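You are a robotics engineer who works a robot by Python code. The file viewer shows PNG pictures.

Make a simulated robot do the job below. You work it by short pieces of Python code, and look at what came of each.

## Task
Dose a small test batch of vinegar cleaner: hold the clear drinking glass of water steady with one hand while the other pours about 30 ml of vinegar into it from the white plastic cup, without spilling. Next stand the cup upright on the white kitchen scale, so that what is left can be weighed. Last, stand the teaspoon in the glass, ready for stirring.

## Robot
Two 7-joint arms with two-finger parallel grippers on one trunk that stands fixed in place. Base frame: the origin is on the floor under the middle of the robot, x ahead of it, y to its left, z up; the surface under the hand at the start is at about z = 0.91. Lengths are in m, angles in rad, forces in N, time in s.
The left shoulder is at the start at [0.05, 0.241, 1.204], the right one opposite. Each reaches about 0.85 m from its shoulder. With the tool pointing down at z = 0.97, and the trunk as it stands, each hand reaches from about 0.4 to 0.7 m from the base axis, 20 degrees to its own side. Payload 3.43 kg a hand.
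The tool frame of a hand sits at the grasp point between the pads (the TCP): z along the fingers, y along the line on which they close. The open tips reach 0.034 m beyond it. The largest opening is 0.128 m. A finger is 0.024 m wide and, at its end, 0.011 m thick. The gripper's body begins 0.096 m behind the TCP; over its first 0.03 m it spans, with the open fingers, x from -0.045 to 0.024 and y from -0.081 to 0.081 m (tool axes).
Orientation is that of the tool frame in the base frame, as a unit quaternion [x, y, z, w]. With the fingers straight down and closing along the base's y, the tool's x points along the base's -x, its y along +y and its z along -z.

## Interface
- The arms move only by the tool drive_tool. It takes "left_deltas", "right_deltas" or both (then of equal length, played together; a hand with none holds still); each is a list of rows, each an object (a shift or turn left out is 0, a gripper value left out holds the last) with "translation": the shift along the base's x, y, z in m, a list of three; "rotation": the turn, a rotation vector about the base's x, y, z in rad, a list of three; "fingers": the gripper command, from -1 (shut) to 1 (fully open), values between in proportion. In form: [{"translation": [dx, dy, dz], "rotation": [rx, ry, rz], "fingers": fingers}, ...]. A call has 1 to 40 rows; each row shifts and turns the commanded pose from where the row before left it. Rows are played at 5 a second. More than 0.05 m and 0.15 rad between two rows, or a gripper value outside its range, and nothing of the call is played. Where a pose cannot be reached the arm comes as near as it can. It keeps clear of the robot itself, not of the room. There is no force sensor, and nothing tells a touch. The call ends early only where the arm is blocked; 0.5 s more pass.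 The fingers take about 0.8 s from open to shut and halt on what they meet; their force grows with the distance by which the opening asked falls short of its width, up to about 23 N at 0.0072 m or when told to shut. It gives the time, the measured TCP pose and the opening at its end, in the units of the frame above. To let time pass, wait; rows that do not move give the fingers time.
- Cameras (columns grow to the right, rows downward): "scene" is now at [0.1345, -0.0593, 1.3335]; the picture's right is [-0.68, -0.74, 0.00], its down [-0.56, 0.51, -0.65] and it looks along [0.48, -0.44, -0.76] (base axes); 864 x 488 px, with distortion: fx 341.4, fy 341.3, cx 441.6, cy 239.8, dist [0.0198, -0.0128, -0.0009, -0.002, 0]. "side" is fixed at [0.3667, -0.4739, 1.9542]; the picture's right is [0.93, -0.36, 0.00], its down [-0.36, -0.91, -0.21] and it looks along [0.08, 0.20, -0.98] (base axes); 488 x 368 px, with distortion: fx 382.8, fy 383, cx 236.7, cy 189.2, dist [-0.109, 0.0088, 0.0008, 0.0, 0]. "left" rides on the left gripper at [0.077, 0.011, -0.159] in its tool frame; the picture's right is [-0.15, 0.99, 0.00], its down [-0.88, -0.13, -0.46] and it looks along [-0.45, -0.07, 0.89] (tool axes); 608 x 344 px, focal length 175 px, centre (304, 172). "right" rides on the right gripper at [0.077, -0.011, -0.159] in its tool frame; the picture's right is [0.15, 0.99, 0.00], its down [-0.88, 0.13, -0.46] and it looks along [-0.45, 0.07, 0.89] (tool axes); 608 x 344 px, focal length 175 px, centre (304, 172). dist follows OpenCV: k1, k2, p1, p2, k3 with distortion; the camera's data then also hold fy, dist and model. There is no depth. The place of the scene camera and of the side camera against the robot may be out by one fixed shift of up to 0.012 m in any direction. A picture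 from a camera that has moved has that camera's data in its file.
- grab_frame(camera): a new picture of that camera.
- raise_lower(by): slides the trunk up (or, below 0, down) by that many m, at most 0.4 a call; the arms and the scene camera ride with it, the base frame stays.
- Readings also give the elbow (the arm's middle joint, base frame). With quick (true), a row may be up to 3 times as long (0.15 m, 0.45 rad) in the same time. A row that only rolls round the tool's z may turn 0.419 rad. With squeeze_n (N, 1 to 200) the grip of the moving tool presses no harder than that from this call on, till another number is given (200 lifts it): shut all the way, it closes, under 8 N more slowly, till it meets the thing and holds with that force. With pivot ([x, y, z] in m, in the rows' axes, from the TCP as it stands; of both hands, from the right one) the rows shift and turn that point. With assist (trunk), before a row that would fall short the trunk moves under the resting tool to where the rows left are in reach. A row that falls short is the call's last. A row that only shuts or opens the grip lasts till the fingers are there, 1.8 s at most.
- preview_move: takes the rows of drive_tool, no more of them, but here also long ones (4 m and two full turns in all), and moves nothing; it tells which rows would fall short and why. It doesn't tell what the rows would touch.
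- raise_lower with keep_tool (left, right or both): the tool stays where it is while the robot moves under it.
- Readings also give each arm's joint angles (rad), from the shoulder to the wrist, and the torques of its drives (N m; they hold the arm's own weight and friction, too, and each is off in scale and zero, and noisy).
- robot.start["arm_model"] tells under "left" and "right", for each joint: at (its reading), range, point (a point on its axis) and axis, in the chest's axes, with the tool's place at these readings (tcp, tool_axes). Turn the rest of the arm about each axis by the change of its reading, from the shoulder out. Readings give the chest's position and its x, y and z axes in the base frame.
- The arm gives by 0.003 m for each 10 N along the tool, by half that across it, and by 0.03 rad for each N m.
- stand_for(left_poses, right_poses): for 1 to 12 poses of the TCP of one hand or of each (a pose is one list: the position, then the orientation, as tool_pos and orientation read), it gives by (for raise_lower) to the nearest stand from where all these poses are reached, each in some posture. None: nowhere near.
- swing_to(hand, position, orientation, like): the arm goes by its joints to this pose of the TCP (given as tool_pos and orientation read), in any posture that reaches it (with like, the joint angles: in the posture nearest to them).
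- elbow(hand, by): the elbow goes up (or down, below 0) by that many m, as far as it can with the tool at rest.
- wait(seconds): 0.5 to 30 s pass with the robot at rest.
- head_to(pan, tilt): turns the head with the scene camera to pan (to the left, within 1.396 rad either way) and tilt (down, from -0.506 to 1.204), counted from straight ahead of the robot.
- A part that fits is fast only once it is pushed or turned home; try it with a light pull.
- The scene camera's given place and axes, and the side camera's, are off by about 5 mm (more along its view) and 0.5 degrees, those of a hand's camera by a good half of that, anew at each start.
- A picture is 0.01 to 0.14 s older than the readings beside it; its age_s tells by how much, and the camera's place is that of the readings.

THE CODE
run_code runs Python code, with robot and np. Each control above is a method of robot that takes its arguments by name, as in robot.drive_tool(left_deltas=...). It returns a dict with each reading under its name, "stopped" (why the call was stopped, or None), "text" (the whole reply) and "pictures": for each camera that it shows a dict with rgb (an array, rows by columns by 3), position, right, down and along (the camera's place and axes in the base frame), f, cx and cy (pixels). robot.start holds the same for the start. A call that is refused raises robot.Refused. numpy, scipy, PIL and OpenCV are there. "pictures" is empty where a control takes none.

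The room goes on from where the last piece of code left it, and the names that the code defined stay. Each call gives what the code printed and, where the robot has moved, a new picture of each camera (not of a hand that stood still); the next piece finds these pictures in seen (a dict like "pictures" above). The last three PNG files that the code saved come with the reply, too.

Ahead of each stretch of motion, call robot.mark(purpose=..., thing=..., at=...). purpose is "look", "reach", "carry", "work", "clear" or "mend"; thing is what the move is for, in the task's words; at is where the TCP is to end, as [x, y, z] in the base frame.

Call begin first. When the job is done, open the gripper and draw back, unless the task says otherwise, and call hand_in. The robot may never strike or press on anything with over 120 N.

Request:
begin()

```text
The code runs in /workdir/runs/start0.
time_s: 0.0
left_tool_pos: [0.3713, -0.0282, 1.2562]
left_orientation: [-0.001, 1.0, -0.001, 0.0]
left_finger_gap: 0.1282
left_joint angles: [2.243, 0.082, -1.489, 1.307, -0.939, 1.845, -1.794]
left_joint torques: [10.25, 3.08, 3.84, -3.87, 0.03, 0.05, -0.22]
left_elbow: [0.2899, 0.2459, 1.3967]
right_tool_pos: [0.2969, -0.3252, 1.2134]
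right_orientation: [-0.002, 1.0, -0.001, 0.0]
right_finger_gap: 0.1277
right_joint angles: [0.012, 2.117, 0.579, 2.021, -0.808, 1.775, -2.447]
right_joint torques: [4.07, 6.9, 4.94, -3.81, 0.11, 0.16, 0.02]
right_elbow: [0.0654, -0.5018, 1.3737]
trunk travel left (down, up): [-0.375, 0.026]
chest position: [0.0007, -0.0003, 1.2042]
chest axes: [[1.0, 0.0002, 0.0], [-0.0002, 1.0, 0.0], [0.0, 0.0, 1.0]]
head pan, tilt: [-0.744, 0.862]
at 0 s; pictures: scene, right, left, side
```

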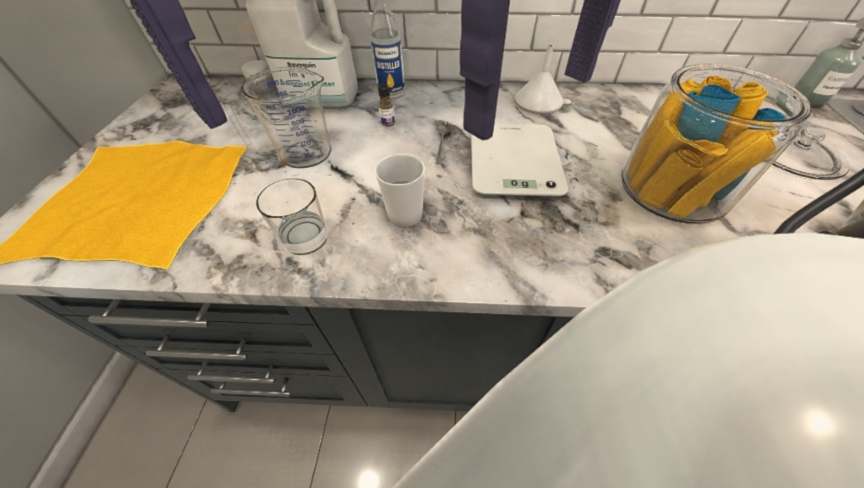

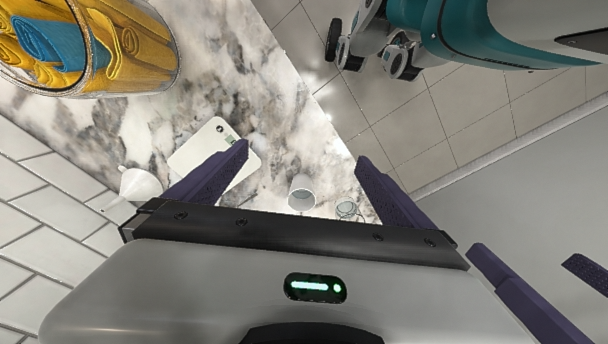

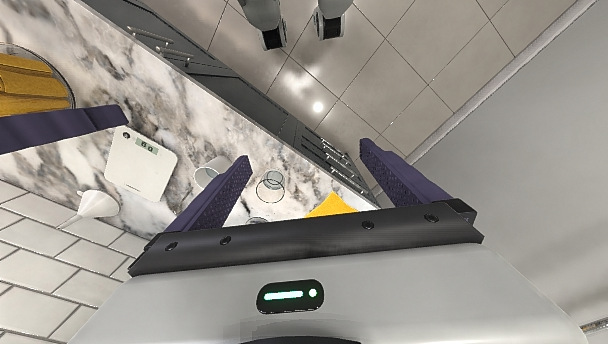

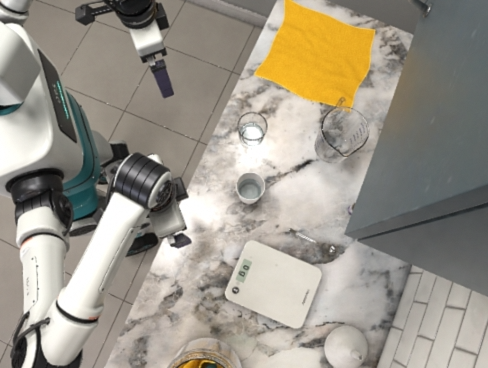

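```python
import numpy as np, cv2, json
from PIL import Image
S=robot.start
print(S.keys())
for k,v in S.items():
    if k not in('pictures','text'): print(k,v)
for c,p in S['pictures'].items():
    print(c,{k:(v if k!='rgb' else v.shape) for k,v in p.items()})
def crop(p,x0,y0,x1,y1,s,name):
    im=Image.fromarray(p['rgb'][y0:y1,x0:x1]).resize(((x1-x0)*s,(y1-y0)*s),Image.BICUBIC); im.save(name)
P=S['pictures']
crop(P['scene'],220,40,600,280,4,'a.png')
crop(P['side'],200,80,400,368,4,'b.png')
```

```text
dict_keys(['stopped', 'text', 'time_s', 'left_tool_pos', 'left_orientation', 'left_finger_gap', 'left_joint angles', 'left_joint torques', 'left_elbow', 'right_tool_pos', 'right_orientation', 'right_finger_gap', 'right_joint angles', 'right_joint torques', 'right_elbow', 'trunk travel left (down, up)', 'chest position', 'chest axes', 'head pan, tilt', 'pictures', 'arm_model'])
stopped None
time_s 0.0
left_tool_pos [0.3713, -0.0282, 1.2562]
left_orientation [-0.001, 1.0, -0.001, 0.0]
left_finger_gap 0.1282
left_joint angles [2.243, 0.082, -1.489, 1.307, -0.939, 1.845, -1.794]
left_joint torques [10.25, 3.08, 3.84, -3.87, 0.03, 0.05, -0.22]
left_elbow [0.2899, 0.2459, 1.3967]
right_tool_pos [0.2969, -0.3252, 1.2134]
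right_orientation [-0.002, 1.0, -0.001, 0.0]
right_finger_gap 0.1277
right_joint angles [0.012, 2.117, 0.579, 2.021, -0.808, 1.775, -2.447]
right_joint torques [4.07, 6.9, 4.94, -3.81, 0.11, 0.16, 0.02]
right_elbow [0.0654, -0.5018, 1.3737]
trunk travel left (down, up) [-0.375, 0.026]
chest position [0.0007, -0.0003, 1.2042]
chest axes [[1.0, 0.0002, 0.0], [-0.0002, 1.0, 0.0], [0.0, 0.0, 1.0]]
head pan, tilt [-0.744, 0.862]
arm_model {'left': {'at': [2.24222, 0.08116, -1.48877, 1.3069, -0.93829, 1.84534, -1.7949], 'range': [[-1.15192, 2.96706], [-0.40143, 2.56563], [-2.56563, 2.56563], [0.03491, 2.51327], [-2.86234, 2.86234], [-2.00713, 2.00713], [-3.00197, 3.00197]], 'point': [[0.05, 0.1768, 0.0], [0.05, 0.2412, 0.0], [0.1226, 0.2487, 0.0577], [0.2921, 0.2464, 0.1945], [0.3278, 0.1632, 0.232], [0.3718, -0.0282, 0.2876], [0.3718, -0.0282, 0.2326]], 'axis': [[0.0, -1.0, 0.0], [-0.6221, 0.0, 0.7829], [-0.7803, -0.0811, -0.6201], [0.6252, -0.0817, -0.7761], [-0.2154, 0.9378, -0.2723], [0.9746, 0.2238, -0.0002], [-0.0001, 0.0012, 1.0]], 'slides': [False, False, False, False, False, False, False], 'tcp': [0.3718, -0.0284, 0.0516], 'tool_axes': [[-1.0, -0.0017, -0.0001], [-0.0017, 1.0, -0.0012], [0.0001, -0.0012, -1.0]]}, 'right': {'at': [0.01222, 2.11761, 0.57858, 2.02127, -0.80826, 1.77517, -2.44625], 'range': [[-1.15192, 2.96706], [-0.40143, 2.56563], [-2.56563, 2.56563], [0.03491, 2.51327], [-2.86234, 2.86234], [-2.00713, 2.00713], [-3.00197, 3.00197]], 'point': [[0.05, -0.1767, 0.0], [0.05, -0.2411, 0.0], [0.0494, -0.3206, 0.0483], [0.0646, -0.5003, 0.1707], [0.1439, -0.4529, 0.2038], [0.2971, -0.3248, 0.2453], [0.2971, -0.3248, 0.1903]], 'axis': [[0.0, -1.0, 0.0], [-0.9999, 0.0, -0.0123], [-0.0064, -0.8542, 0.5199], [-0.5556, 0.4353, 0.7084], [0.7512, 0.6279, 0.2034], [-0.6414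, 0.7672, 0.0007], [-0.0001, 0.0008, -1.0]], 'slides': [False, False, False, False, False, False, False], 'tcp': [0.2971, -0.3246, 0.0093], 'tool_axes': [[-1.0, -0.0009, 0.0001], [-0.0009, 1.0, 0.0008], [-0.0001, 0.0008, -1.0]]}}
scene {'position': array([ 0.1345, -0.0593,  1.3335]), 'right': array([-0.6768, -0.7361,  0.    ]), 'down': array([-0.5591,  0.5141, -0.6504]), 'along': array([ 0.4788, -0.4402, -0.7596]), 'f': 341.4, 'cx': 441.6, 'cy': 239.8, 'fy': 341.3, 'dist': array([ 0.0198, -0.0128, -0.0009, -0.002 ,  0.    ]), 'model': 'radial', 'age_s': 0.098, 'rgb': (488, 864, 3)}
right {'position': array([ 0.2194, -0.3371,  1.3718]), 'right': array([-0.1488,  0.9889,  0.0016]), 'down': array([0.8804, 0.1317, 0.4555]), 'along': array([ 0.4503,  0.0692, -0.8902]), 'f': 175.2, 'cx': 304.0, 'cy': 172.0, 'age_s': 0.085, 'rgb': (344, 608, 3)}
left {'position': array([ 0.2941, -0.0165,  1.4128]), 'right': array([ 0.1444,  0.9895, -0.0019]), 'down': array([ 0.8813, -0.1277,  0.4549]), 'along': array([ 0.4499, -0.0674, -0.8905]), 'f': 175.2, 'cx': 304.0, 'cy': 172.0, 'age_s': 0.075, 'rgb': (344, 608, 3)}
side {'position': array([ 0.3667, -0.4739,  1.9542]), 'right': array([ 0.9316, -0.3634,  0.    ]), 'down': array([-0.3552, -0.9108, -0.2106]), 'along': array([ 0.0765,  0.1962, -0.9776]), 'f': 382.8, 'cx': 236.7, 'cy': 189.2, 'fy': 383.0, 'dist': array([-0.109 ,  0.0088,  0.0008,  0.    ,  0.    ]), 'model': 'radial', 'age_s': 0.096, 'rgb': (368, 488, 3)}
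at 0 s; pictures: a.png, b.png
```

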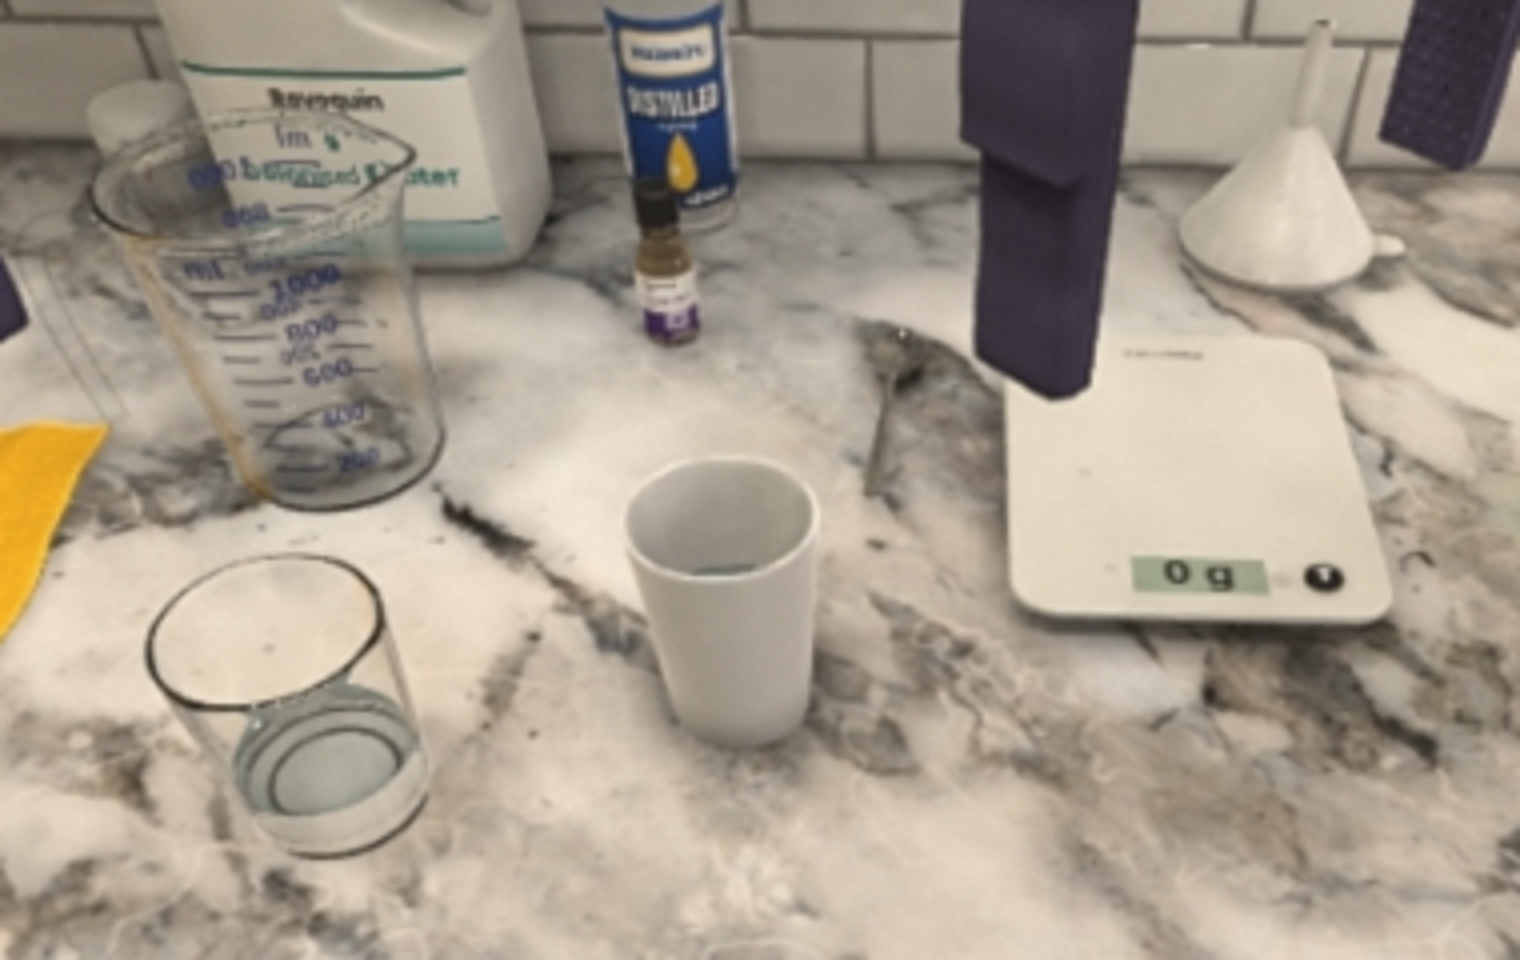

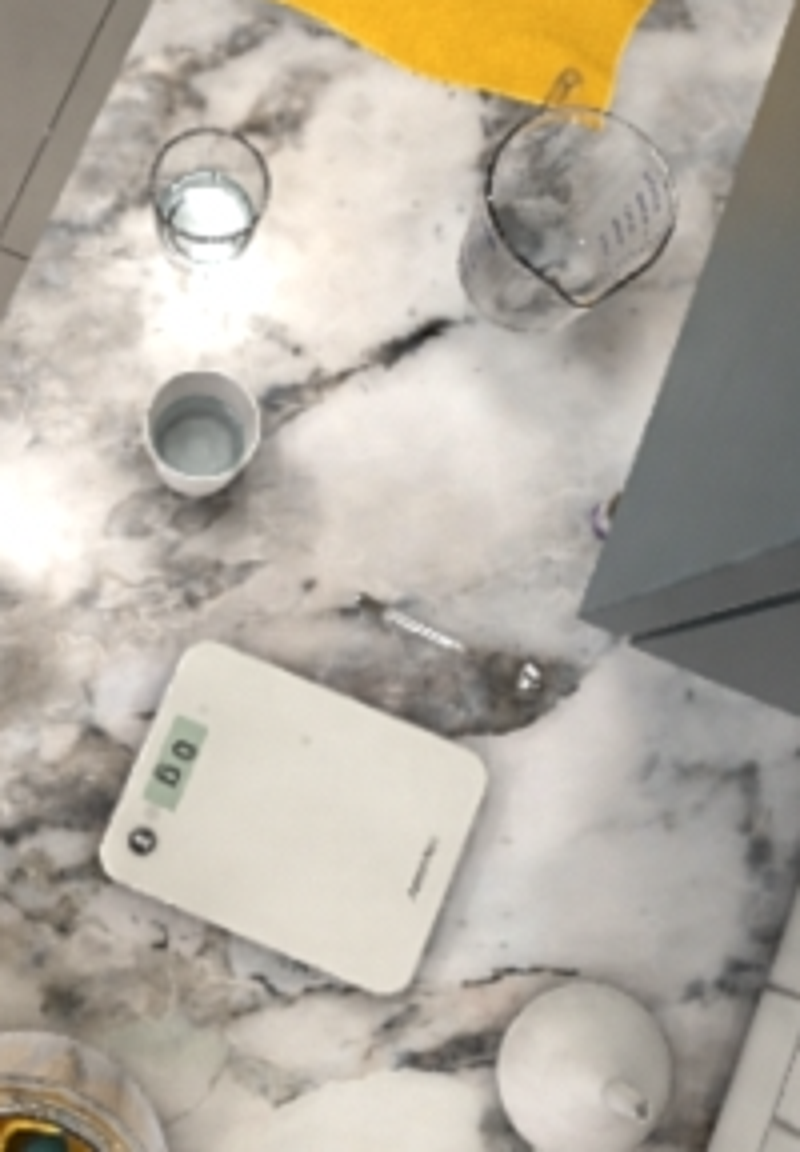

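```python
from scipy.spatial.transform import Rotation as Rot
from scipy.optimize import least_squares
def K_(p):
    return np.array([[p['f'],0,p['cx']],[0,p.get('fy',p['f']),p['cy']],[0,0,1.]]), np.array(p.get('dist',np.zeros(5)),float)
def Rc(p):
    M=np.array([p['right'],p['down'],p['along']],float)
    u,_,vt=np.linalg.svd(M); return u@vt
def proj(p,X):
    X=np.atleast_2d(np.array(X,float)); K,d=K_(p)
    Y=(X-p['position'])@Rc(p).T
    uv,_=cv2.projectPoints(Y.reshape(-1,1,3),np.zeros(3),np.zeros(3),K,d)
    return uv.reshape(-1,2)
def ray(p,uv):
    uv=np.atleast_2d(np.array(uv,float)); K,d=K_(p)
    n=cv2.undistortPointsIter(uv.reshape(-1,1,2),K,d,None,None,(3,100,1e-9)).reshape(-1,2)
    v=np.c_[n,np.ones(len(n))]@Rc(p)
    return v/np.linalg.norm(v,axis=1)[:,None]
def onz(p,uv,z):
    v=ray(p,uv); t=(z-p['position'][2])/v[:,2]
    return p['position']+v*t[:,None]
def tri(obs):
    A=np.zeros((3,3));b=np.zeros(3)
    for p,uv in obs:
        v=ray(p,uv)[0];M=np.eye(3)-np.outer(v,v);A+=M;b+=M@p['position']
    X=np.linalg.solve(A,b)
    return X,[np.round(proj(p,X)[0]-uv,1) for p,uv in obs]
def zoom(p,x0,y0,x1,y1,s,name=None,curves=(),grid=10,gain=1.0):
    im=cv2.resize(p['rgb'][y0:y1,x0:x1],None,fx=s,fy=s,interpolation=cv2.INTER_CUBIC)
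    im=np.clip(im*gain,0,255).astype(np.uint8).copy()
    T=lambda u:(np.array(u)-[x0,y0]+0.5)*s-0.5
    if grid:
        for x in range((x0//grid+1)*grid,x1,grid):
            X=int(T([x,0])[0]); cv2.line(im,(X,0),(X,8),(255,0,0),1); cv2.putText(im,str(x),(X-12,20),0,0.4,(255,0,0),1)
        for y in range((y0//grid+1)*grid,y1,grid):
            Y=int(T([0,y])[1]); cv2.line(im,(0,Y),(8,Y),(255,0,0),1); cv2.putText(im,str(y),(10,Y+4),0,0.4,(255,0,0),1)
    cols=[(255,0,0),(0,200,0),(0,0,255),(255,0,255),(0,200,200),(255,140,0)]
    for i,c in enumerate(curves):
        for u in T(proj(p,c)):
            cv2.circle(im,(int(round(u[0])),int(round(u[1]))),1,cols[i%6],-1)
    if name: Image.fromarray(im).save(name)
    return im
def circ(c,r,n=60,R=np.eye(3)):
    a=np.linspace(0,2*np.pi,n,endpoint=False)
    return np.array(c)+np.c_[r*np.cos(a),r*np.sin(a),0*a]@R.T
zoom(P['scene'],245,140,445,265,8,'a.png')
zoom(P['side'],220,100,290,215,10,'b.png')
a=zoom(P['right'],275,160,375,230,8); b=zoom(P['left'],190,140,290,210,8)
Image.fromarray(np.vstack([a,b])).save('c.png')
```

```text
at 0 s; pictures: a.png, b.png, c.png
```

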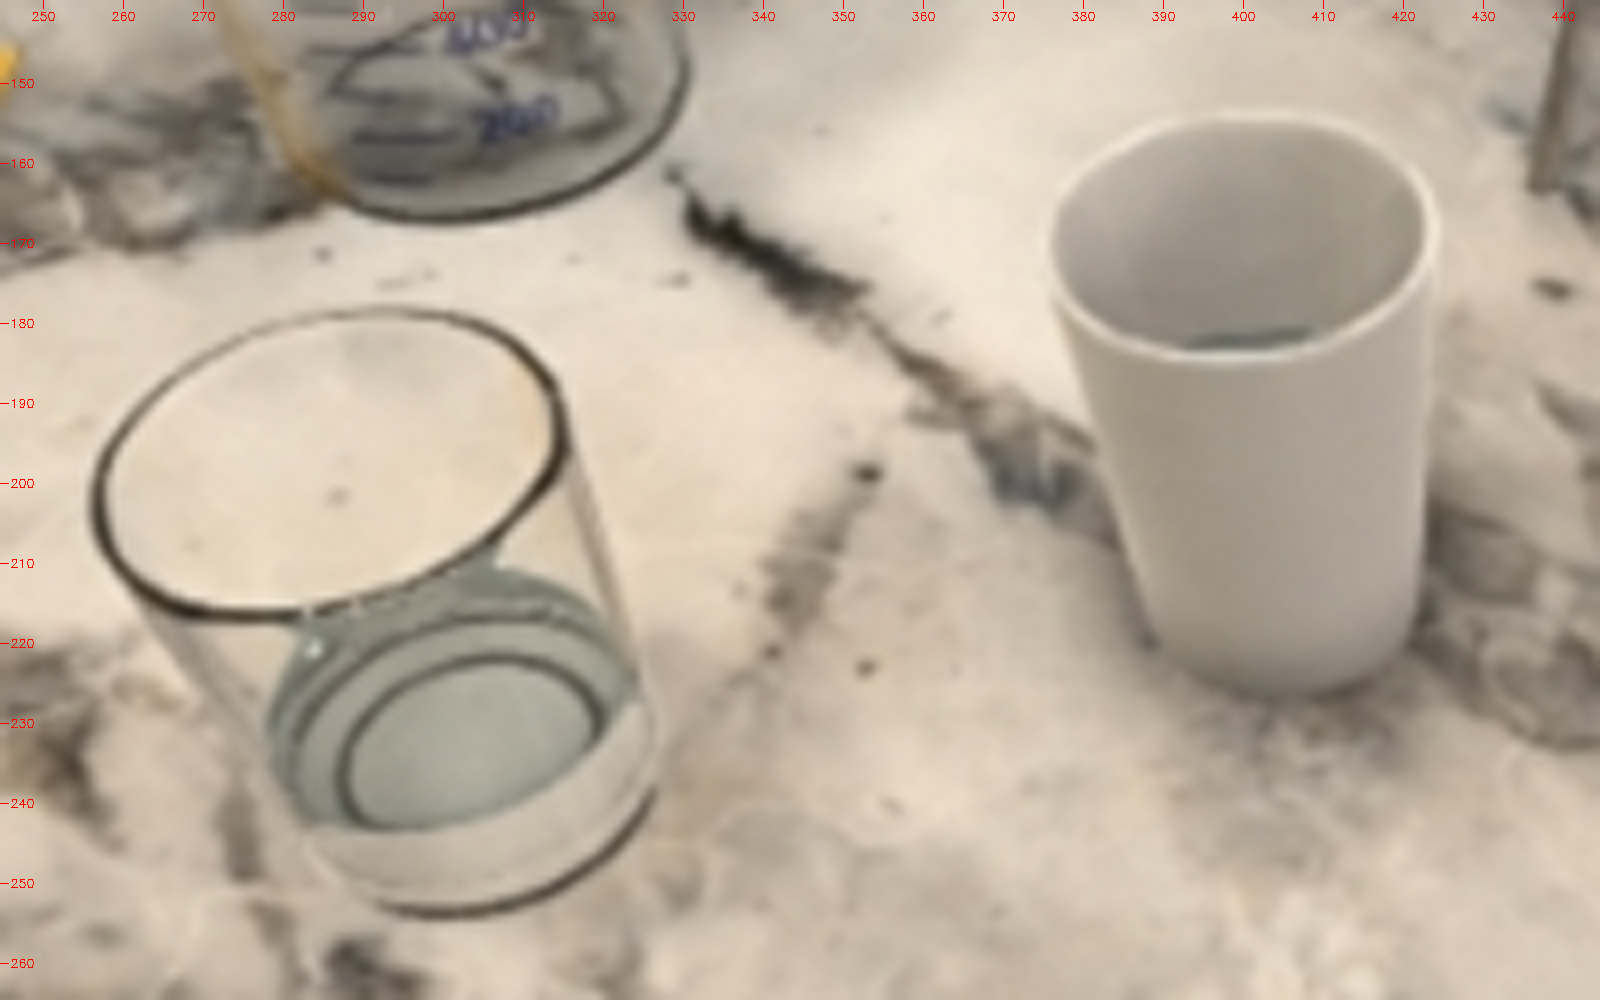

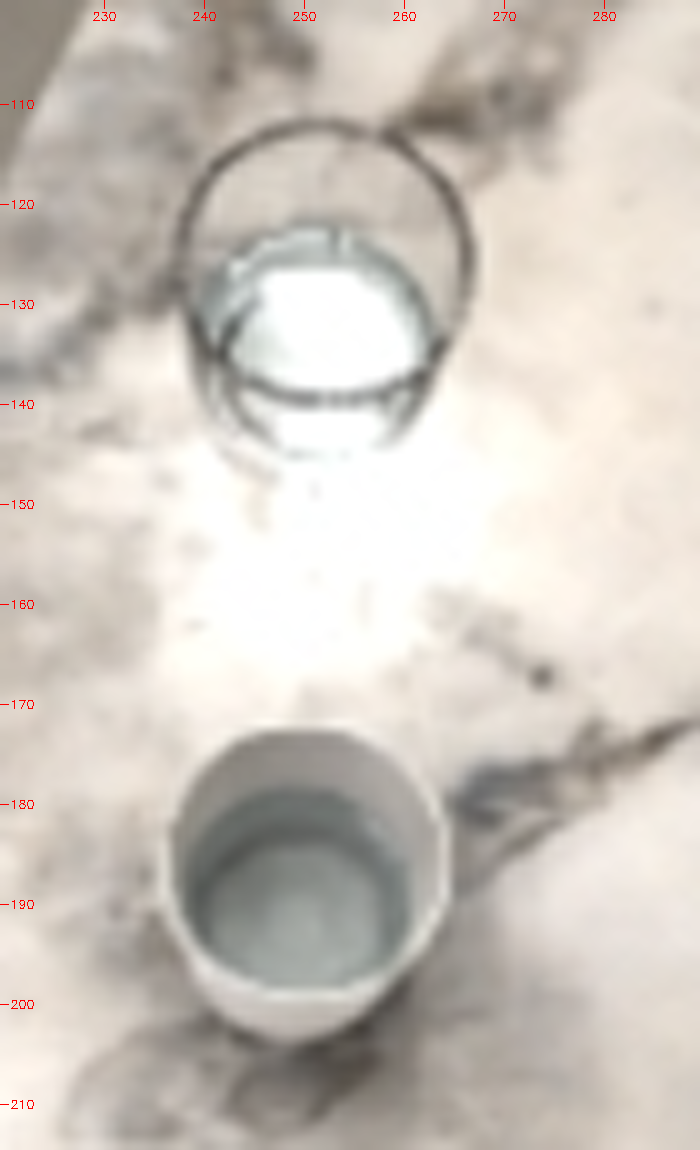

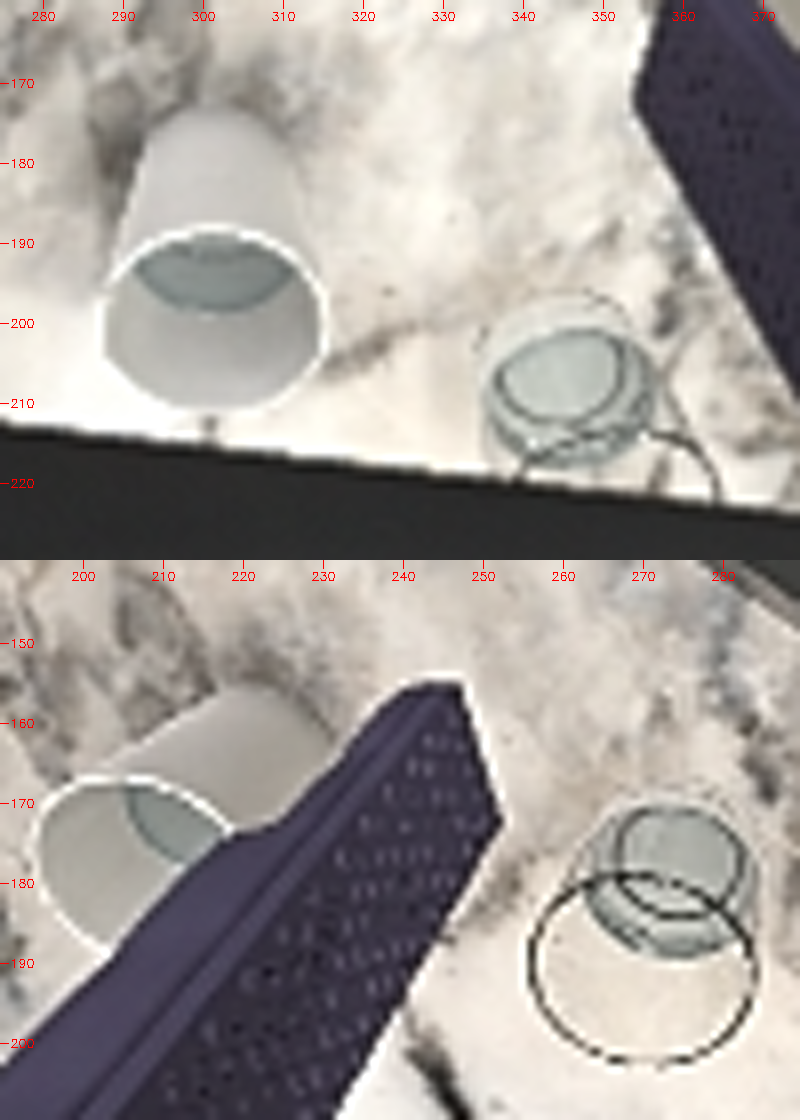

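```python
def ortho(p,z,x0=0.1,x1=0.9,y0=-0.8,y1=0.1,res=0.001):
    xs=np.arange(x1,x0,-res); ys=np.arange(y1,y0,-res)
    X,Y=np.meshgrid(xs,ys,indexing='ij')
    pts=np.c_[X.ravel(),Y.ravel(),np.full(X.size,z)]
    uv=proj(p,pts).astype(np.float32).reshape(X.shape+(2,))
    return cv2.remap(p['rgb'],uv[...,0],uv[...,1],cv2.INTER_CUBIC)
O={c:ortho(P[c],0.91) for c in P}
Image.fromarray(np.vstack([np.hstack([O['scene'],O['side']]),np.hstack([O['left'],O['right']])])).save('a.png')
```

```text
at 0 s; pictures: a.png
```

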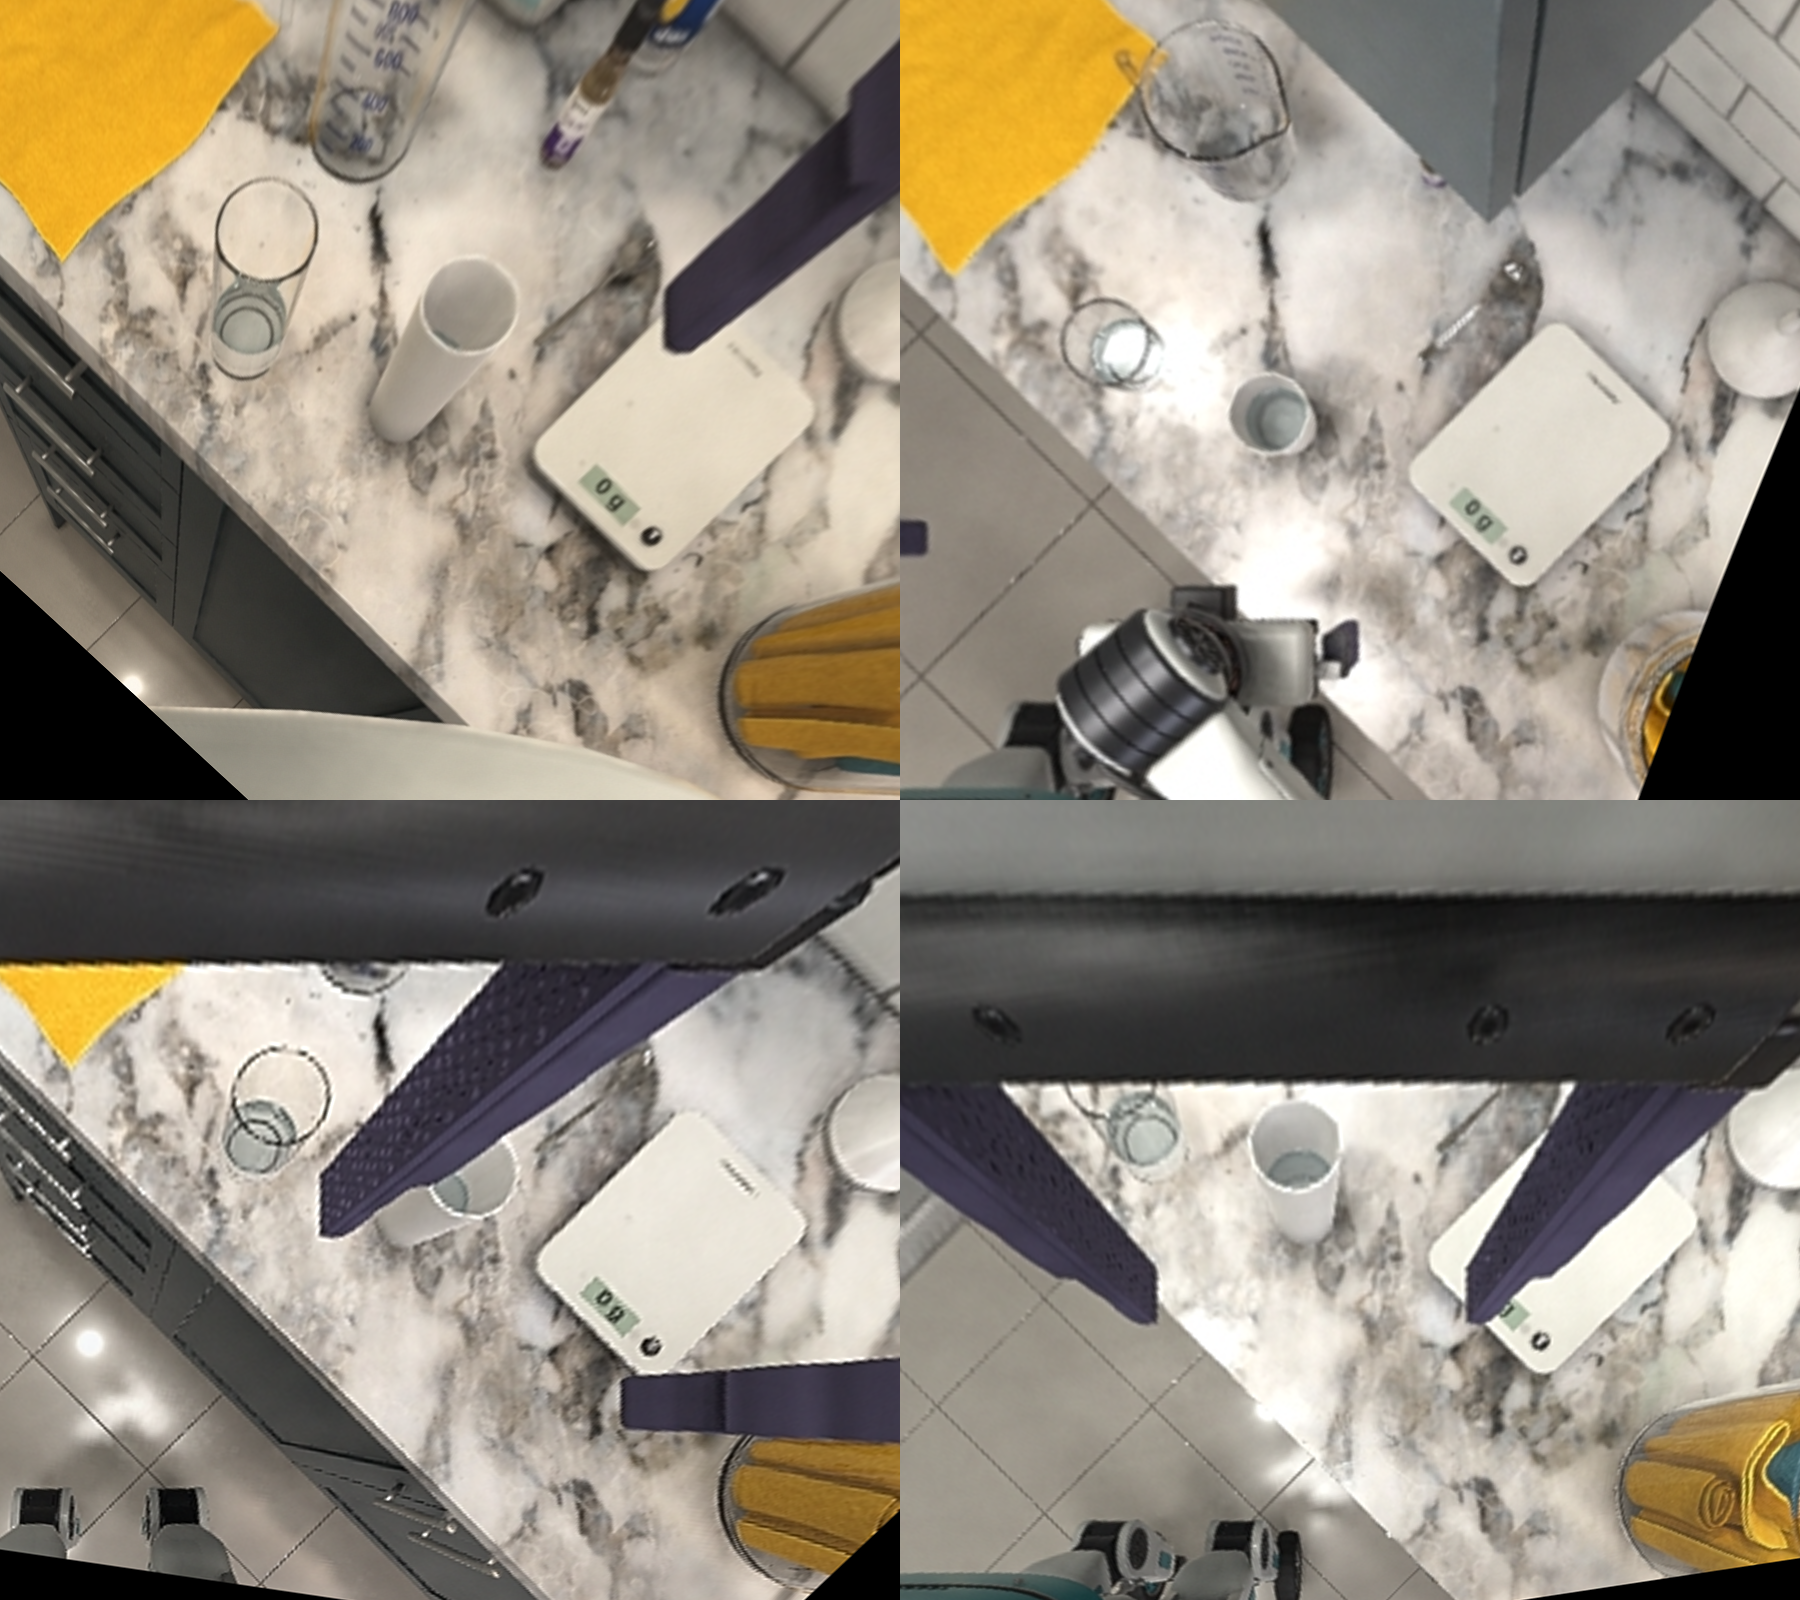

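```python
def hp(im):
    g=cv2.cvtColor(im,cv2.COLOR_RGB2GRAY).astype(np.float32)
    return cv2.GaussianBlur(g,(0,0),2.0)-cv2.GaussianBlur(g,(0,0),10)
H={c:hp(O[c]) for c in O}
def o2w(r,c,z=0.91): return np.array([0.9-r*0.001,0.1-c*0.001,z])
# mask of the bare counter in the scene ortho
m=np.zeros((800,900),np.uint8)
cv2.fillPoly(m,[np.array([(40,285),(75,275),(200,165),(290,60),(300,170),(420,190),(480,20),(560,40),(530,170),(620,170),(700,60),(800,130),(650,270),(650,320),(520,440),(640,590),(820,430),(830,340),(890,400),(890,560),(720,610),(700,720),(480,700)])],1)
cv2.fillPoly(m,[np.array([(205,170),(330,170),(300,390),(200,390)])],0)
cv2.fillPoly(m,[np.array([(420,245),(535,245),(520,340),(420,455),(355,440)])],0)
w=22
tracks=[]
for r in range(40,760,16):
  for c in range(40,860,16):
    if m[r-w+6:r+w-5,c-w+6:c+w-5].min()==0: continue
    T=H['scene'][r-w:r+w+1,c-w:c+w+1]
    if T.std()<4: continue
    obs={'scene':proj(P['scene'],o2w(r,c))[0]}
    for cam in ['side','left','right']:
        s=18
        if r-w-s<0 or c-w-s<0 or r+w+s+1>800 or c+w+s+1>900: continue
        Wn=H[cam][r-w-s:r+w+s+1,c-w-s:c+w+s+1]
        R=cv2.matchTemplate(Wn,T,cv2.TM_CCOEFF_NORMED)
        i,j=np.unravel_index(R.argmax(),R.shape)
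        if R[i,j]<0.85 or i in(0,2*s) or j in (0,2*s): continue
        di=0.5*(R[i-1,j]-R[i+1,j])/(R[i-1,j]-2*R[i,j]+R[i+1,j]); dj=0.5*(R[i,j-1]-R[i,j+1])/(R[i,j-1]-2*R[i,j]+R[i,j+1])
        obs[cam]=proj(P[cam],o2w(r+i+di-s,c+j+dj-s))[0]
    if len(obs)>1: tracks.append(obs)
print(len(tracks),{c:sum(c in t for t in tracks) for c in P})
def adj(p,d):
    q=dict(p); Rm=Rot.from_rotvec(d[3:]).as_matrix()
    M=Rc(p)@Rm.T
    q['right'],q['down'],q['along']=M; q['position']=np.array(p['position'])+d[:3]; return q
cams=['scene','side','left','right']
idx={c:[i for i,t in enumerate(tracks) if c in t] for c in cams}
UV={c:np.array([tracks[i][c] for i in idx[c]]) for c in cams}
def res(x):
    Q={c:adj(P[c],x[6*i:6*i+6]) for i,c in enumerate(cams)}; z=x[24]
    X=onz(Q['scene'],UV['scene'],z)
    r=[]
    for c in cams[1:]: r.append((proj(Q[c],X[idx[c]])-UV[c]).ravel()/0.4)
    sg={'scene':(0.008,0.006),'side':(0.008,0.006),'left':(0.002,0.004),'right':(0.002,0.004)}
    for i,c in enumerate(cams):
        r.append(x[6*i:6*i+3]/sg[c][0]); r.append(x[6*i+3:6*i+6]/sg[c][1])
    r.append([(z-0.91)/0.004])
    return np.concatenate(r)
x0=np.zeros(25);x0[24]=0.91
sol=least_squares(res,x0,loss='soft_l1',x_scale=0.01)
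print(np.round(sol.x[:24].reshape(4,6),4),sol.x[24],np.median(abs(sol.fun))*0.4)
D={c:sol.x[6*i:6*i+6] for i,c in enumerate(cams)}
Q={c:adj(P[c],D[c]) for c in cams}
def toolpts(r,h,pts):
    return np.array(r[h+'_tool_pos'])+Rot.from_quat(r[h+'_orientation']).apply(pts)
def fingers(r,h):
    g=r[h+'_finger_gap']/2; out=[]
    for s in(-1,1):
        for x in(-.012,.012):
            for y in (g,g+.011): out.append([x,s*y,0.034])
    return toolpts(r,h,out)
zoom(Q['scene'],150,40,640,160,3,'a.png',[fingers(S,'left'),fingers(S,'right')],grid=20)
zoom(Q['side'],120,40,220,260,5,'b.png',[fingers(S,'left'),fingers(S,'right')],grid=20)
```

```text
376 {'scene': 376, 'right': 277, 'left': 287, 'side': 236}
[[ 0.002  -0.0142 -0.0017  0.0109  0.0088  0.004 ]
 [ 0.0034 -0.0101 -0.0037 -0.0029 -0.0017 -0.0047]
 [ 0.0003 -0.     -0.0005  0.0013  0.0023 -0.0004]
 [-0.0007  0.0009  0.0014  0.0032  0.0065  0.0011]] 0.9086089321893385 0.0681698490707987
at 0 s; pictures: a.png, b.png
```

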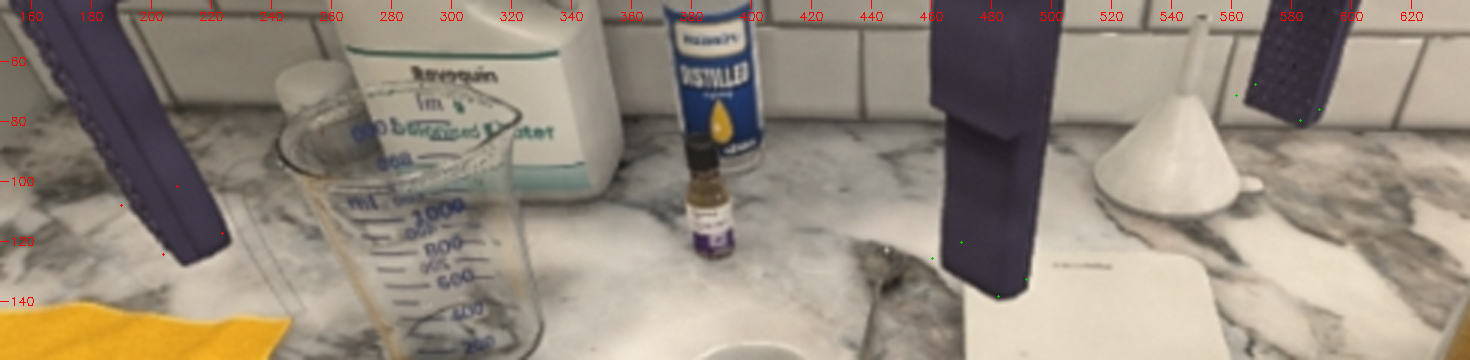

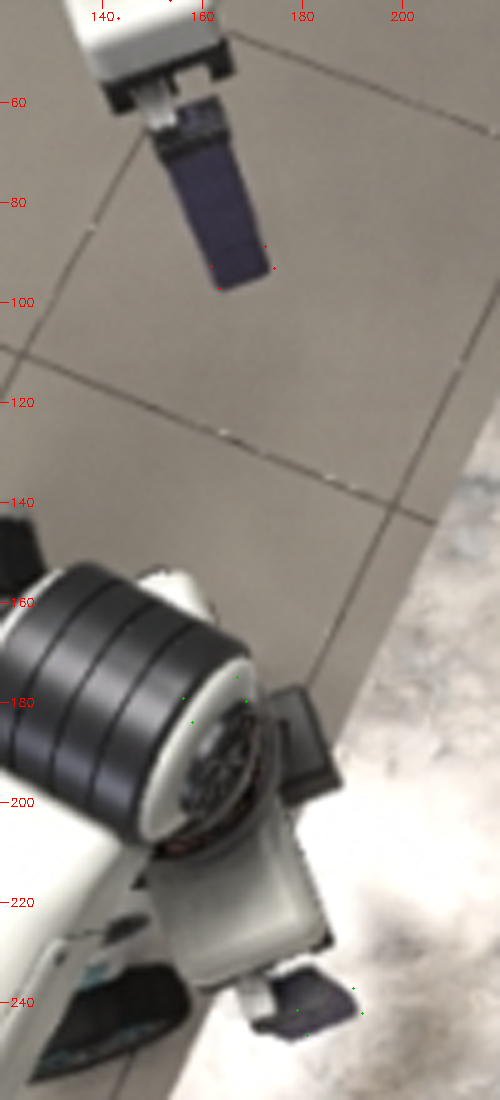

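```python
fl=fingers(S,'left'); fr=fingers(S,'right')
print(np.round(proj(Q['scene'],fl),1),np.round(proj(Q['scene'],fr),1))
tipc=[(fl[:4].mean(0),np.array([4.5,3.5])),(fr[4:].mean(0),np.array([2,2])),(fr[:4].mean(0),np.array([1.7,2.7]))]
tipuv=[proj(Q['scene'],X)[0]+o for X,o in tipc]
def res2(x):
    q=adj(P['scene'],x[:6])
    return np.concatenate([res(x)]+[(proj(q,X)[0]-uv)/1.0 for (X,_),uv in zip(tipc,tipuv)]+[(x[0:3]-x[6:9])/0.006])
sol=least_squares(res2,sol.x,loss='soft_l1',x_scale=0.01)
print(np.round(sol.x[:24].reshape(4,6),4),sol.x[24],np.median(abs(sol.fun))*0.4,sol.fun[-9:])
D={c:sol.x[6*i:6*i+6] for i,c in enumerate(cams)}
Q={c:adj(P[c],D[c]) for c in cams}; ZT=sol.x[24]
def unz(pts,x0,y0,s): return (np.array(pts,float)+0.5)/s-0.5+[x0,y0]
def cres(p,uv,c,r,R=np.eye(3)):
    # pixel distance of picked points to a projected circle
    C=proj(p,circ(c,r,720,R))
    d=np.linalg.norm(uv[:,None]-C[None],axis=2); i=d.argmin(1)
    t=C[(i+1)%720]-C[i-1]; t/=np.linalg.norm(t,axis=1)[:,None]
    e=uv-C[i]; return e[:,0]*t[:,1]-e[:,1]*t[:,0]
def fitc(obs,x0):
    f=lambda x:np.concatenate([cres(p,uv,x[:3],x[3]) for p,uv in obs])
    s=least_squares(f,x0,x_scale=0.01,diff_step=1e-4); return s.x,np.round(np.sqrt((s.fun**2).mean()),2)
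g_sc=unz([(97,500),(120,425),(200,358),(300,320),(390,311),(480,330),(545,385),(562,440),(535,495),(450,565),(350,603),(250,617),(170,607),(115,560)],245,140,8)
g_sd=unz([(181,262),(205,178),(260,135),(320,123),(390,137),(450,190),(470,262),(440,345),(390,388),(325,401),(260,388),(205,340)],220,100,10)
g_l=unz([(532,965-560),(560,905-560),(630,875-560),(700,893-560),(755,970-560),(735,1035-560),(660,1064-560),(570,1040-560)],190,140,8)
g_r=unz([(520,478),(560,446),(620,432),(680,446),(716,490)],275,160,8)
print('glass rim',fitc([(Q['scene'],g_sc),(Q['side'],g_sd),(Q['left'],g_l),(Q['right'],g_r)],[0.56,-0.15,1.0,0.037]))
c_sc=unz([(1053,245),(1075,185),(1150,130),(1250,114),(1340,125),(1410,175),(1432,230),(1410,285),(1330,340),(1230,358),(1140,345),(1075,300)],245,140,8)
c_sd=unz([(165,860),(185,785),(240,735),(305,724),(370,738),(425,790),(446,865),(425,935),(370,985),(305,995),(240,983),(185,935)],220,100,10)
c_r=unz([(102,320),(130,262),(210,231),(290,255),(325,320),(295,385),(215,412),(135,388)],275,160,8)
c_l=unz([(33,850-560),(55,800-560),(120,779-560),(190,800-560),(228,832-560),(55,910-560),(105,948-560)],190,140,8)
print('cup rim',fitc([(Q['scene'],c_sc),(Q['side'],c_sd),(Q['left'],c_l),(Q['right'],c_r)],[0.48,-0.29,1.02,0.035]))
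```

```text
[[ 190.   108.1]
 [ 208.8  101.8]
 [ 204.1  124.3]
 [ 223.6  117.3]
 [ -91.8  211.3]
 [-117.   223.3]
 [ -95.4  240.6]
 [-121.9  254. ]] [[561.5  71.3]
 [568.1  67.8]
 [583.   79.8]
 [589.4  76.1]
 [469.9 120.4]
 [460.3 125.6]
 [491.8 132.7]
 [482.2 138.3]]
[[ 0.0035 -0.0132  0.0001  0.011   0.0087  0.0043]
 [ 0.0046 -0.0096 -0.0017 -0.0026 -0.0021 -0.0046]
 [ 0.0017  0.001   0.0013  0.0013  0.002  -0.0001]
 [ 0.0005  0.0017  0.0031  0.0034  0.0056  0.0014]] 0.91024390244215 0.06815333873189644 [-0.22851496 -0.29071145  0.05143615  0.34758695 -0.32167792 -0.57799831
 -0.18244269 -0.60949319  0.30094544]
glass rim (array([ 0.55001574, -0.14988411,  1.00094136,  0.03903812]), np.float64(0.35))
cup rim (array([ 0.48235045, -0.30085785,  1.00992399,  0.035438  ]), np.float64(0.23))
at 0 s; pictures: none, as the robot has not moved
```

```python
G=fitc([(Q['scene'],g_sc),(Q['side'],g_sd),(Q['left'],g_l),(Q['right'],g_r)],[0.56,-0.15,1.0,0.037])[0]
C=fitc([(Q['scene'],c_sc),(Q['side'],c_sd),(Q['left'],c_l),(Q['right'],c_r)],[0.48,-0.29,1.02,0.035])[0]
for c,u in zip(cams,[g_sc,g_sd,g_l,g_r]): print(c,np.round(cres(Q[c],u,G[:3],G[3]),1))
for c,u in zip(cams,[c_sc,c_sd,c_l,c_r]): print(c,np.round(cres(Q[c],u,C[:3],C[3]),1))
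def fitzr(obs,xy,x0,fixz=None):
    if fixz is None:
        f=lambda x:np.concatenate([cres(p,uv,[xy[0],xy[1],x[0]],x[1]) for p,uv in obs])
    else:
        f=lambda x:np.concatenate([cres(p,uv,[xy[0],xy[1],fixz],x[1]) for p,uv in obs])
    s=least_squares(f,x0,x_scale=0.01,diff_step=1e-4); return np.round(s.x,4),np.round(s.fun,1)
gb=unz([(385,908),(450,915),(530,900),(600,860),(645,810)],245,140,8)
print('glass base',fitzr([(Q['scene'],gb)],G,[0.91,0.033]))
gi=unz([(343,780),(370,715),(430,672),(500,657),(565,675),(598,720),(355,815)],245,140,8)
print('glass inner ring',fitzr([(Q['scene'],gi)],G,[0.92,0.025]))
gi2=unz([(297,765),(330,700),(400,645),(500,617),(580,630)],245,140,8)
print('glass ring2',fitzr([(Q['scene'],gi2)],G,[0.92,0.033]))
gw=unz([(268,740),(285,680),(500,567),(560,585),(610,630),(637,690),(590,745),(500,805),(400,831),(320,823)],245,140,8)
print('glass water',fitzr([(Q['scene'],gw)],G,[0.94,0.033]))
cb=unz([(1170,660),(1220,688),(1290,697),(1360,682),(1405,645)],245,140,8)
print('cup base',fitzr([(Q['scene'],cb)],C,[0.91,0.028]))
cl_sc=unz([(1185,343),(1230,332),(1280,327),(1312,330)],245,140,8)
cl_sd=unz([(187,865),(215,820),(260,793),(305,787),(355,800),(390,835),(410,885),(405,930)],220,100,10)
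cl_r=unz([(135,268),(165,298),(215,312),(265,297),(295,268)],275,160,8)
cl_l=unz([(127,790-560),(135,820-560),(160,848-560),(185,862-560)],190,140,8)
print('cup liquid',fitzr([(Q['scene'],cl_sc),(Q['side'],cl_sd),(Q['right'],cl_r),(Q['left'],cl_l)],C,[0.96,0.03]))
cf_sd=unz([(200,905),(230,860),(295,835),(350,850),(385,895)],220,100,10)
print('cup floor',fitzr([(Q['side'],cf_sd)],C,[0.92,0.025]))
```

```text
scene [ 0.6 -0.5 -0.5 -0.3 -0.   0.4  0.6 -0.7 -0.4  0.   0.3 -0.1 -0.6  0.4]
side [ 0.3 -0.  -0.   0.2  0.1  0.2  0.3  0.2 -0.3 -0.3 -0.5 -0.1]
left [ 0.3  0.4 -0.3 -0.3 -0.3 -0.4  0.1 -0.2]
right [0.5 0.3 0.3 0.4 0.4]
scene [ 0.6  0.2 -0.4 -0.  -0.3  0.2 -0.2 -0.2 -0.3 -0.2 -0.2  0.4]
side [ 0.2 -0.2 -0.4 -0.1 -0.3 -0.2 -0.2 -0.2 -0.2  0.4  0.  -0.1]
left [ 0.2  0.3  0.2  0.1  0.1 -0.1  0.1]
right [ 0.2  0.2  0.1 -0.1 -0.2 -0.2  0.2 -0. ]
glass base (array([0.912 , 0.0341]), array([ 0.1,  0.1, -0.1, -0. , -0.1]))
glass inner ring (array([0.9219, 0.0245]), array([ 0.2,  0.2, -0.1, -0.2,  0.1, -0.1, -0.1]))
glass ring2 (array([0.9254, 0.0321]), array([ 0.3,  0.5,  0.1, -0.4, -0.7]))
glass water (array([0.9372, 0.0338]), array([ 0.7,  0.6, -0.9, -0.1,  0.5, -1.7,  0.5,  0.8,  0.2, -0.6]))
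cup base (array([0.9125, 0.0298]), array([ 0.1,  0.3,  0.1, -0.4, -0.1]))
cup liquid (array([0.9603, 0.0305]), array([-0.5, -0.1, -0.2, -0.2, -0.1, -0.2, -0.2, -0.3, -0.5, -0.1,  0. ,
        0.3,  0.2,  0.2,  0. ,  0.1, -0.2,  0.4,  0.4,  0.7,  1. ]))
cup floor (array([0.9269, 0.0262]), array([ 0. ,  0.3,  0.1, -0.2, -0.3]))
at 0 s; pictures: none, as the robot has not moved
```

```python
gx,gy=G[:2]; cx,cy=C[:2]
cur=[circ(G[:3],G[3]),circ([gx,gy,0.9372],0.0338),circ([gx,gy,0.912],0.0341),circ(C[:3],C[3]),circ([cx,cy,0.9603],0.0305),circ([cx,cy,0.9125],0.0298)]
zoom(Q['scene'],245,140,445,265,7,'a.png',cur)
a=zoom(Q['scene'],420,105,490,175,10,gain=1.2); b=zoom(Q['side'],280,210,350,280,10,gain=1.2)
Image.fromarray(np.hstack([a,b])).save('b.png')
a=zoom(Q['left'],95,115,195,215,7); b=zoom(Q['right'],160,110,260,210,7)
c=zoom(Q['scene'],470,110,570,210,7); d=zoom(Q['side'],222,232,322,332,7)
Image.fromarray(np.vstack([np.hstack([a,b]),np.hstack([c,d])])).save('c.png')
```

```text
at 0 s; pictures: a.png, b.png, c.png
```

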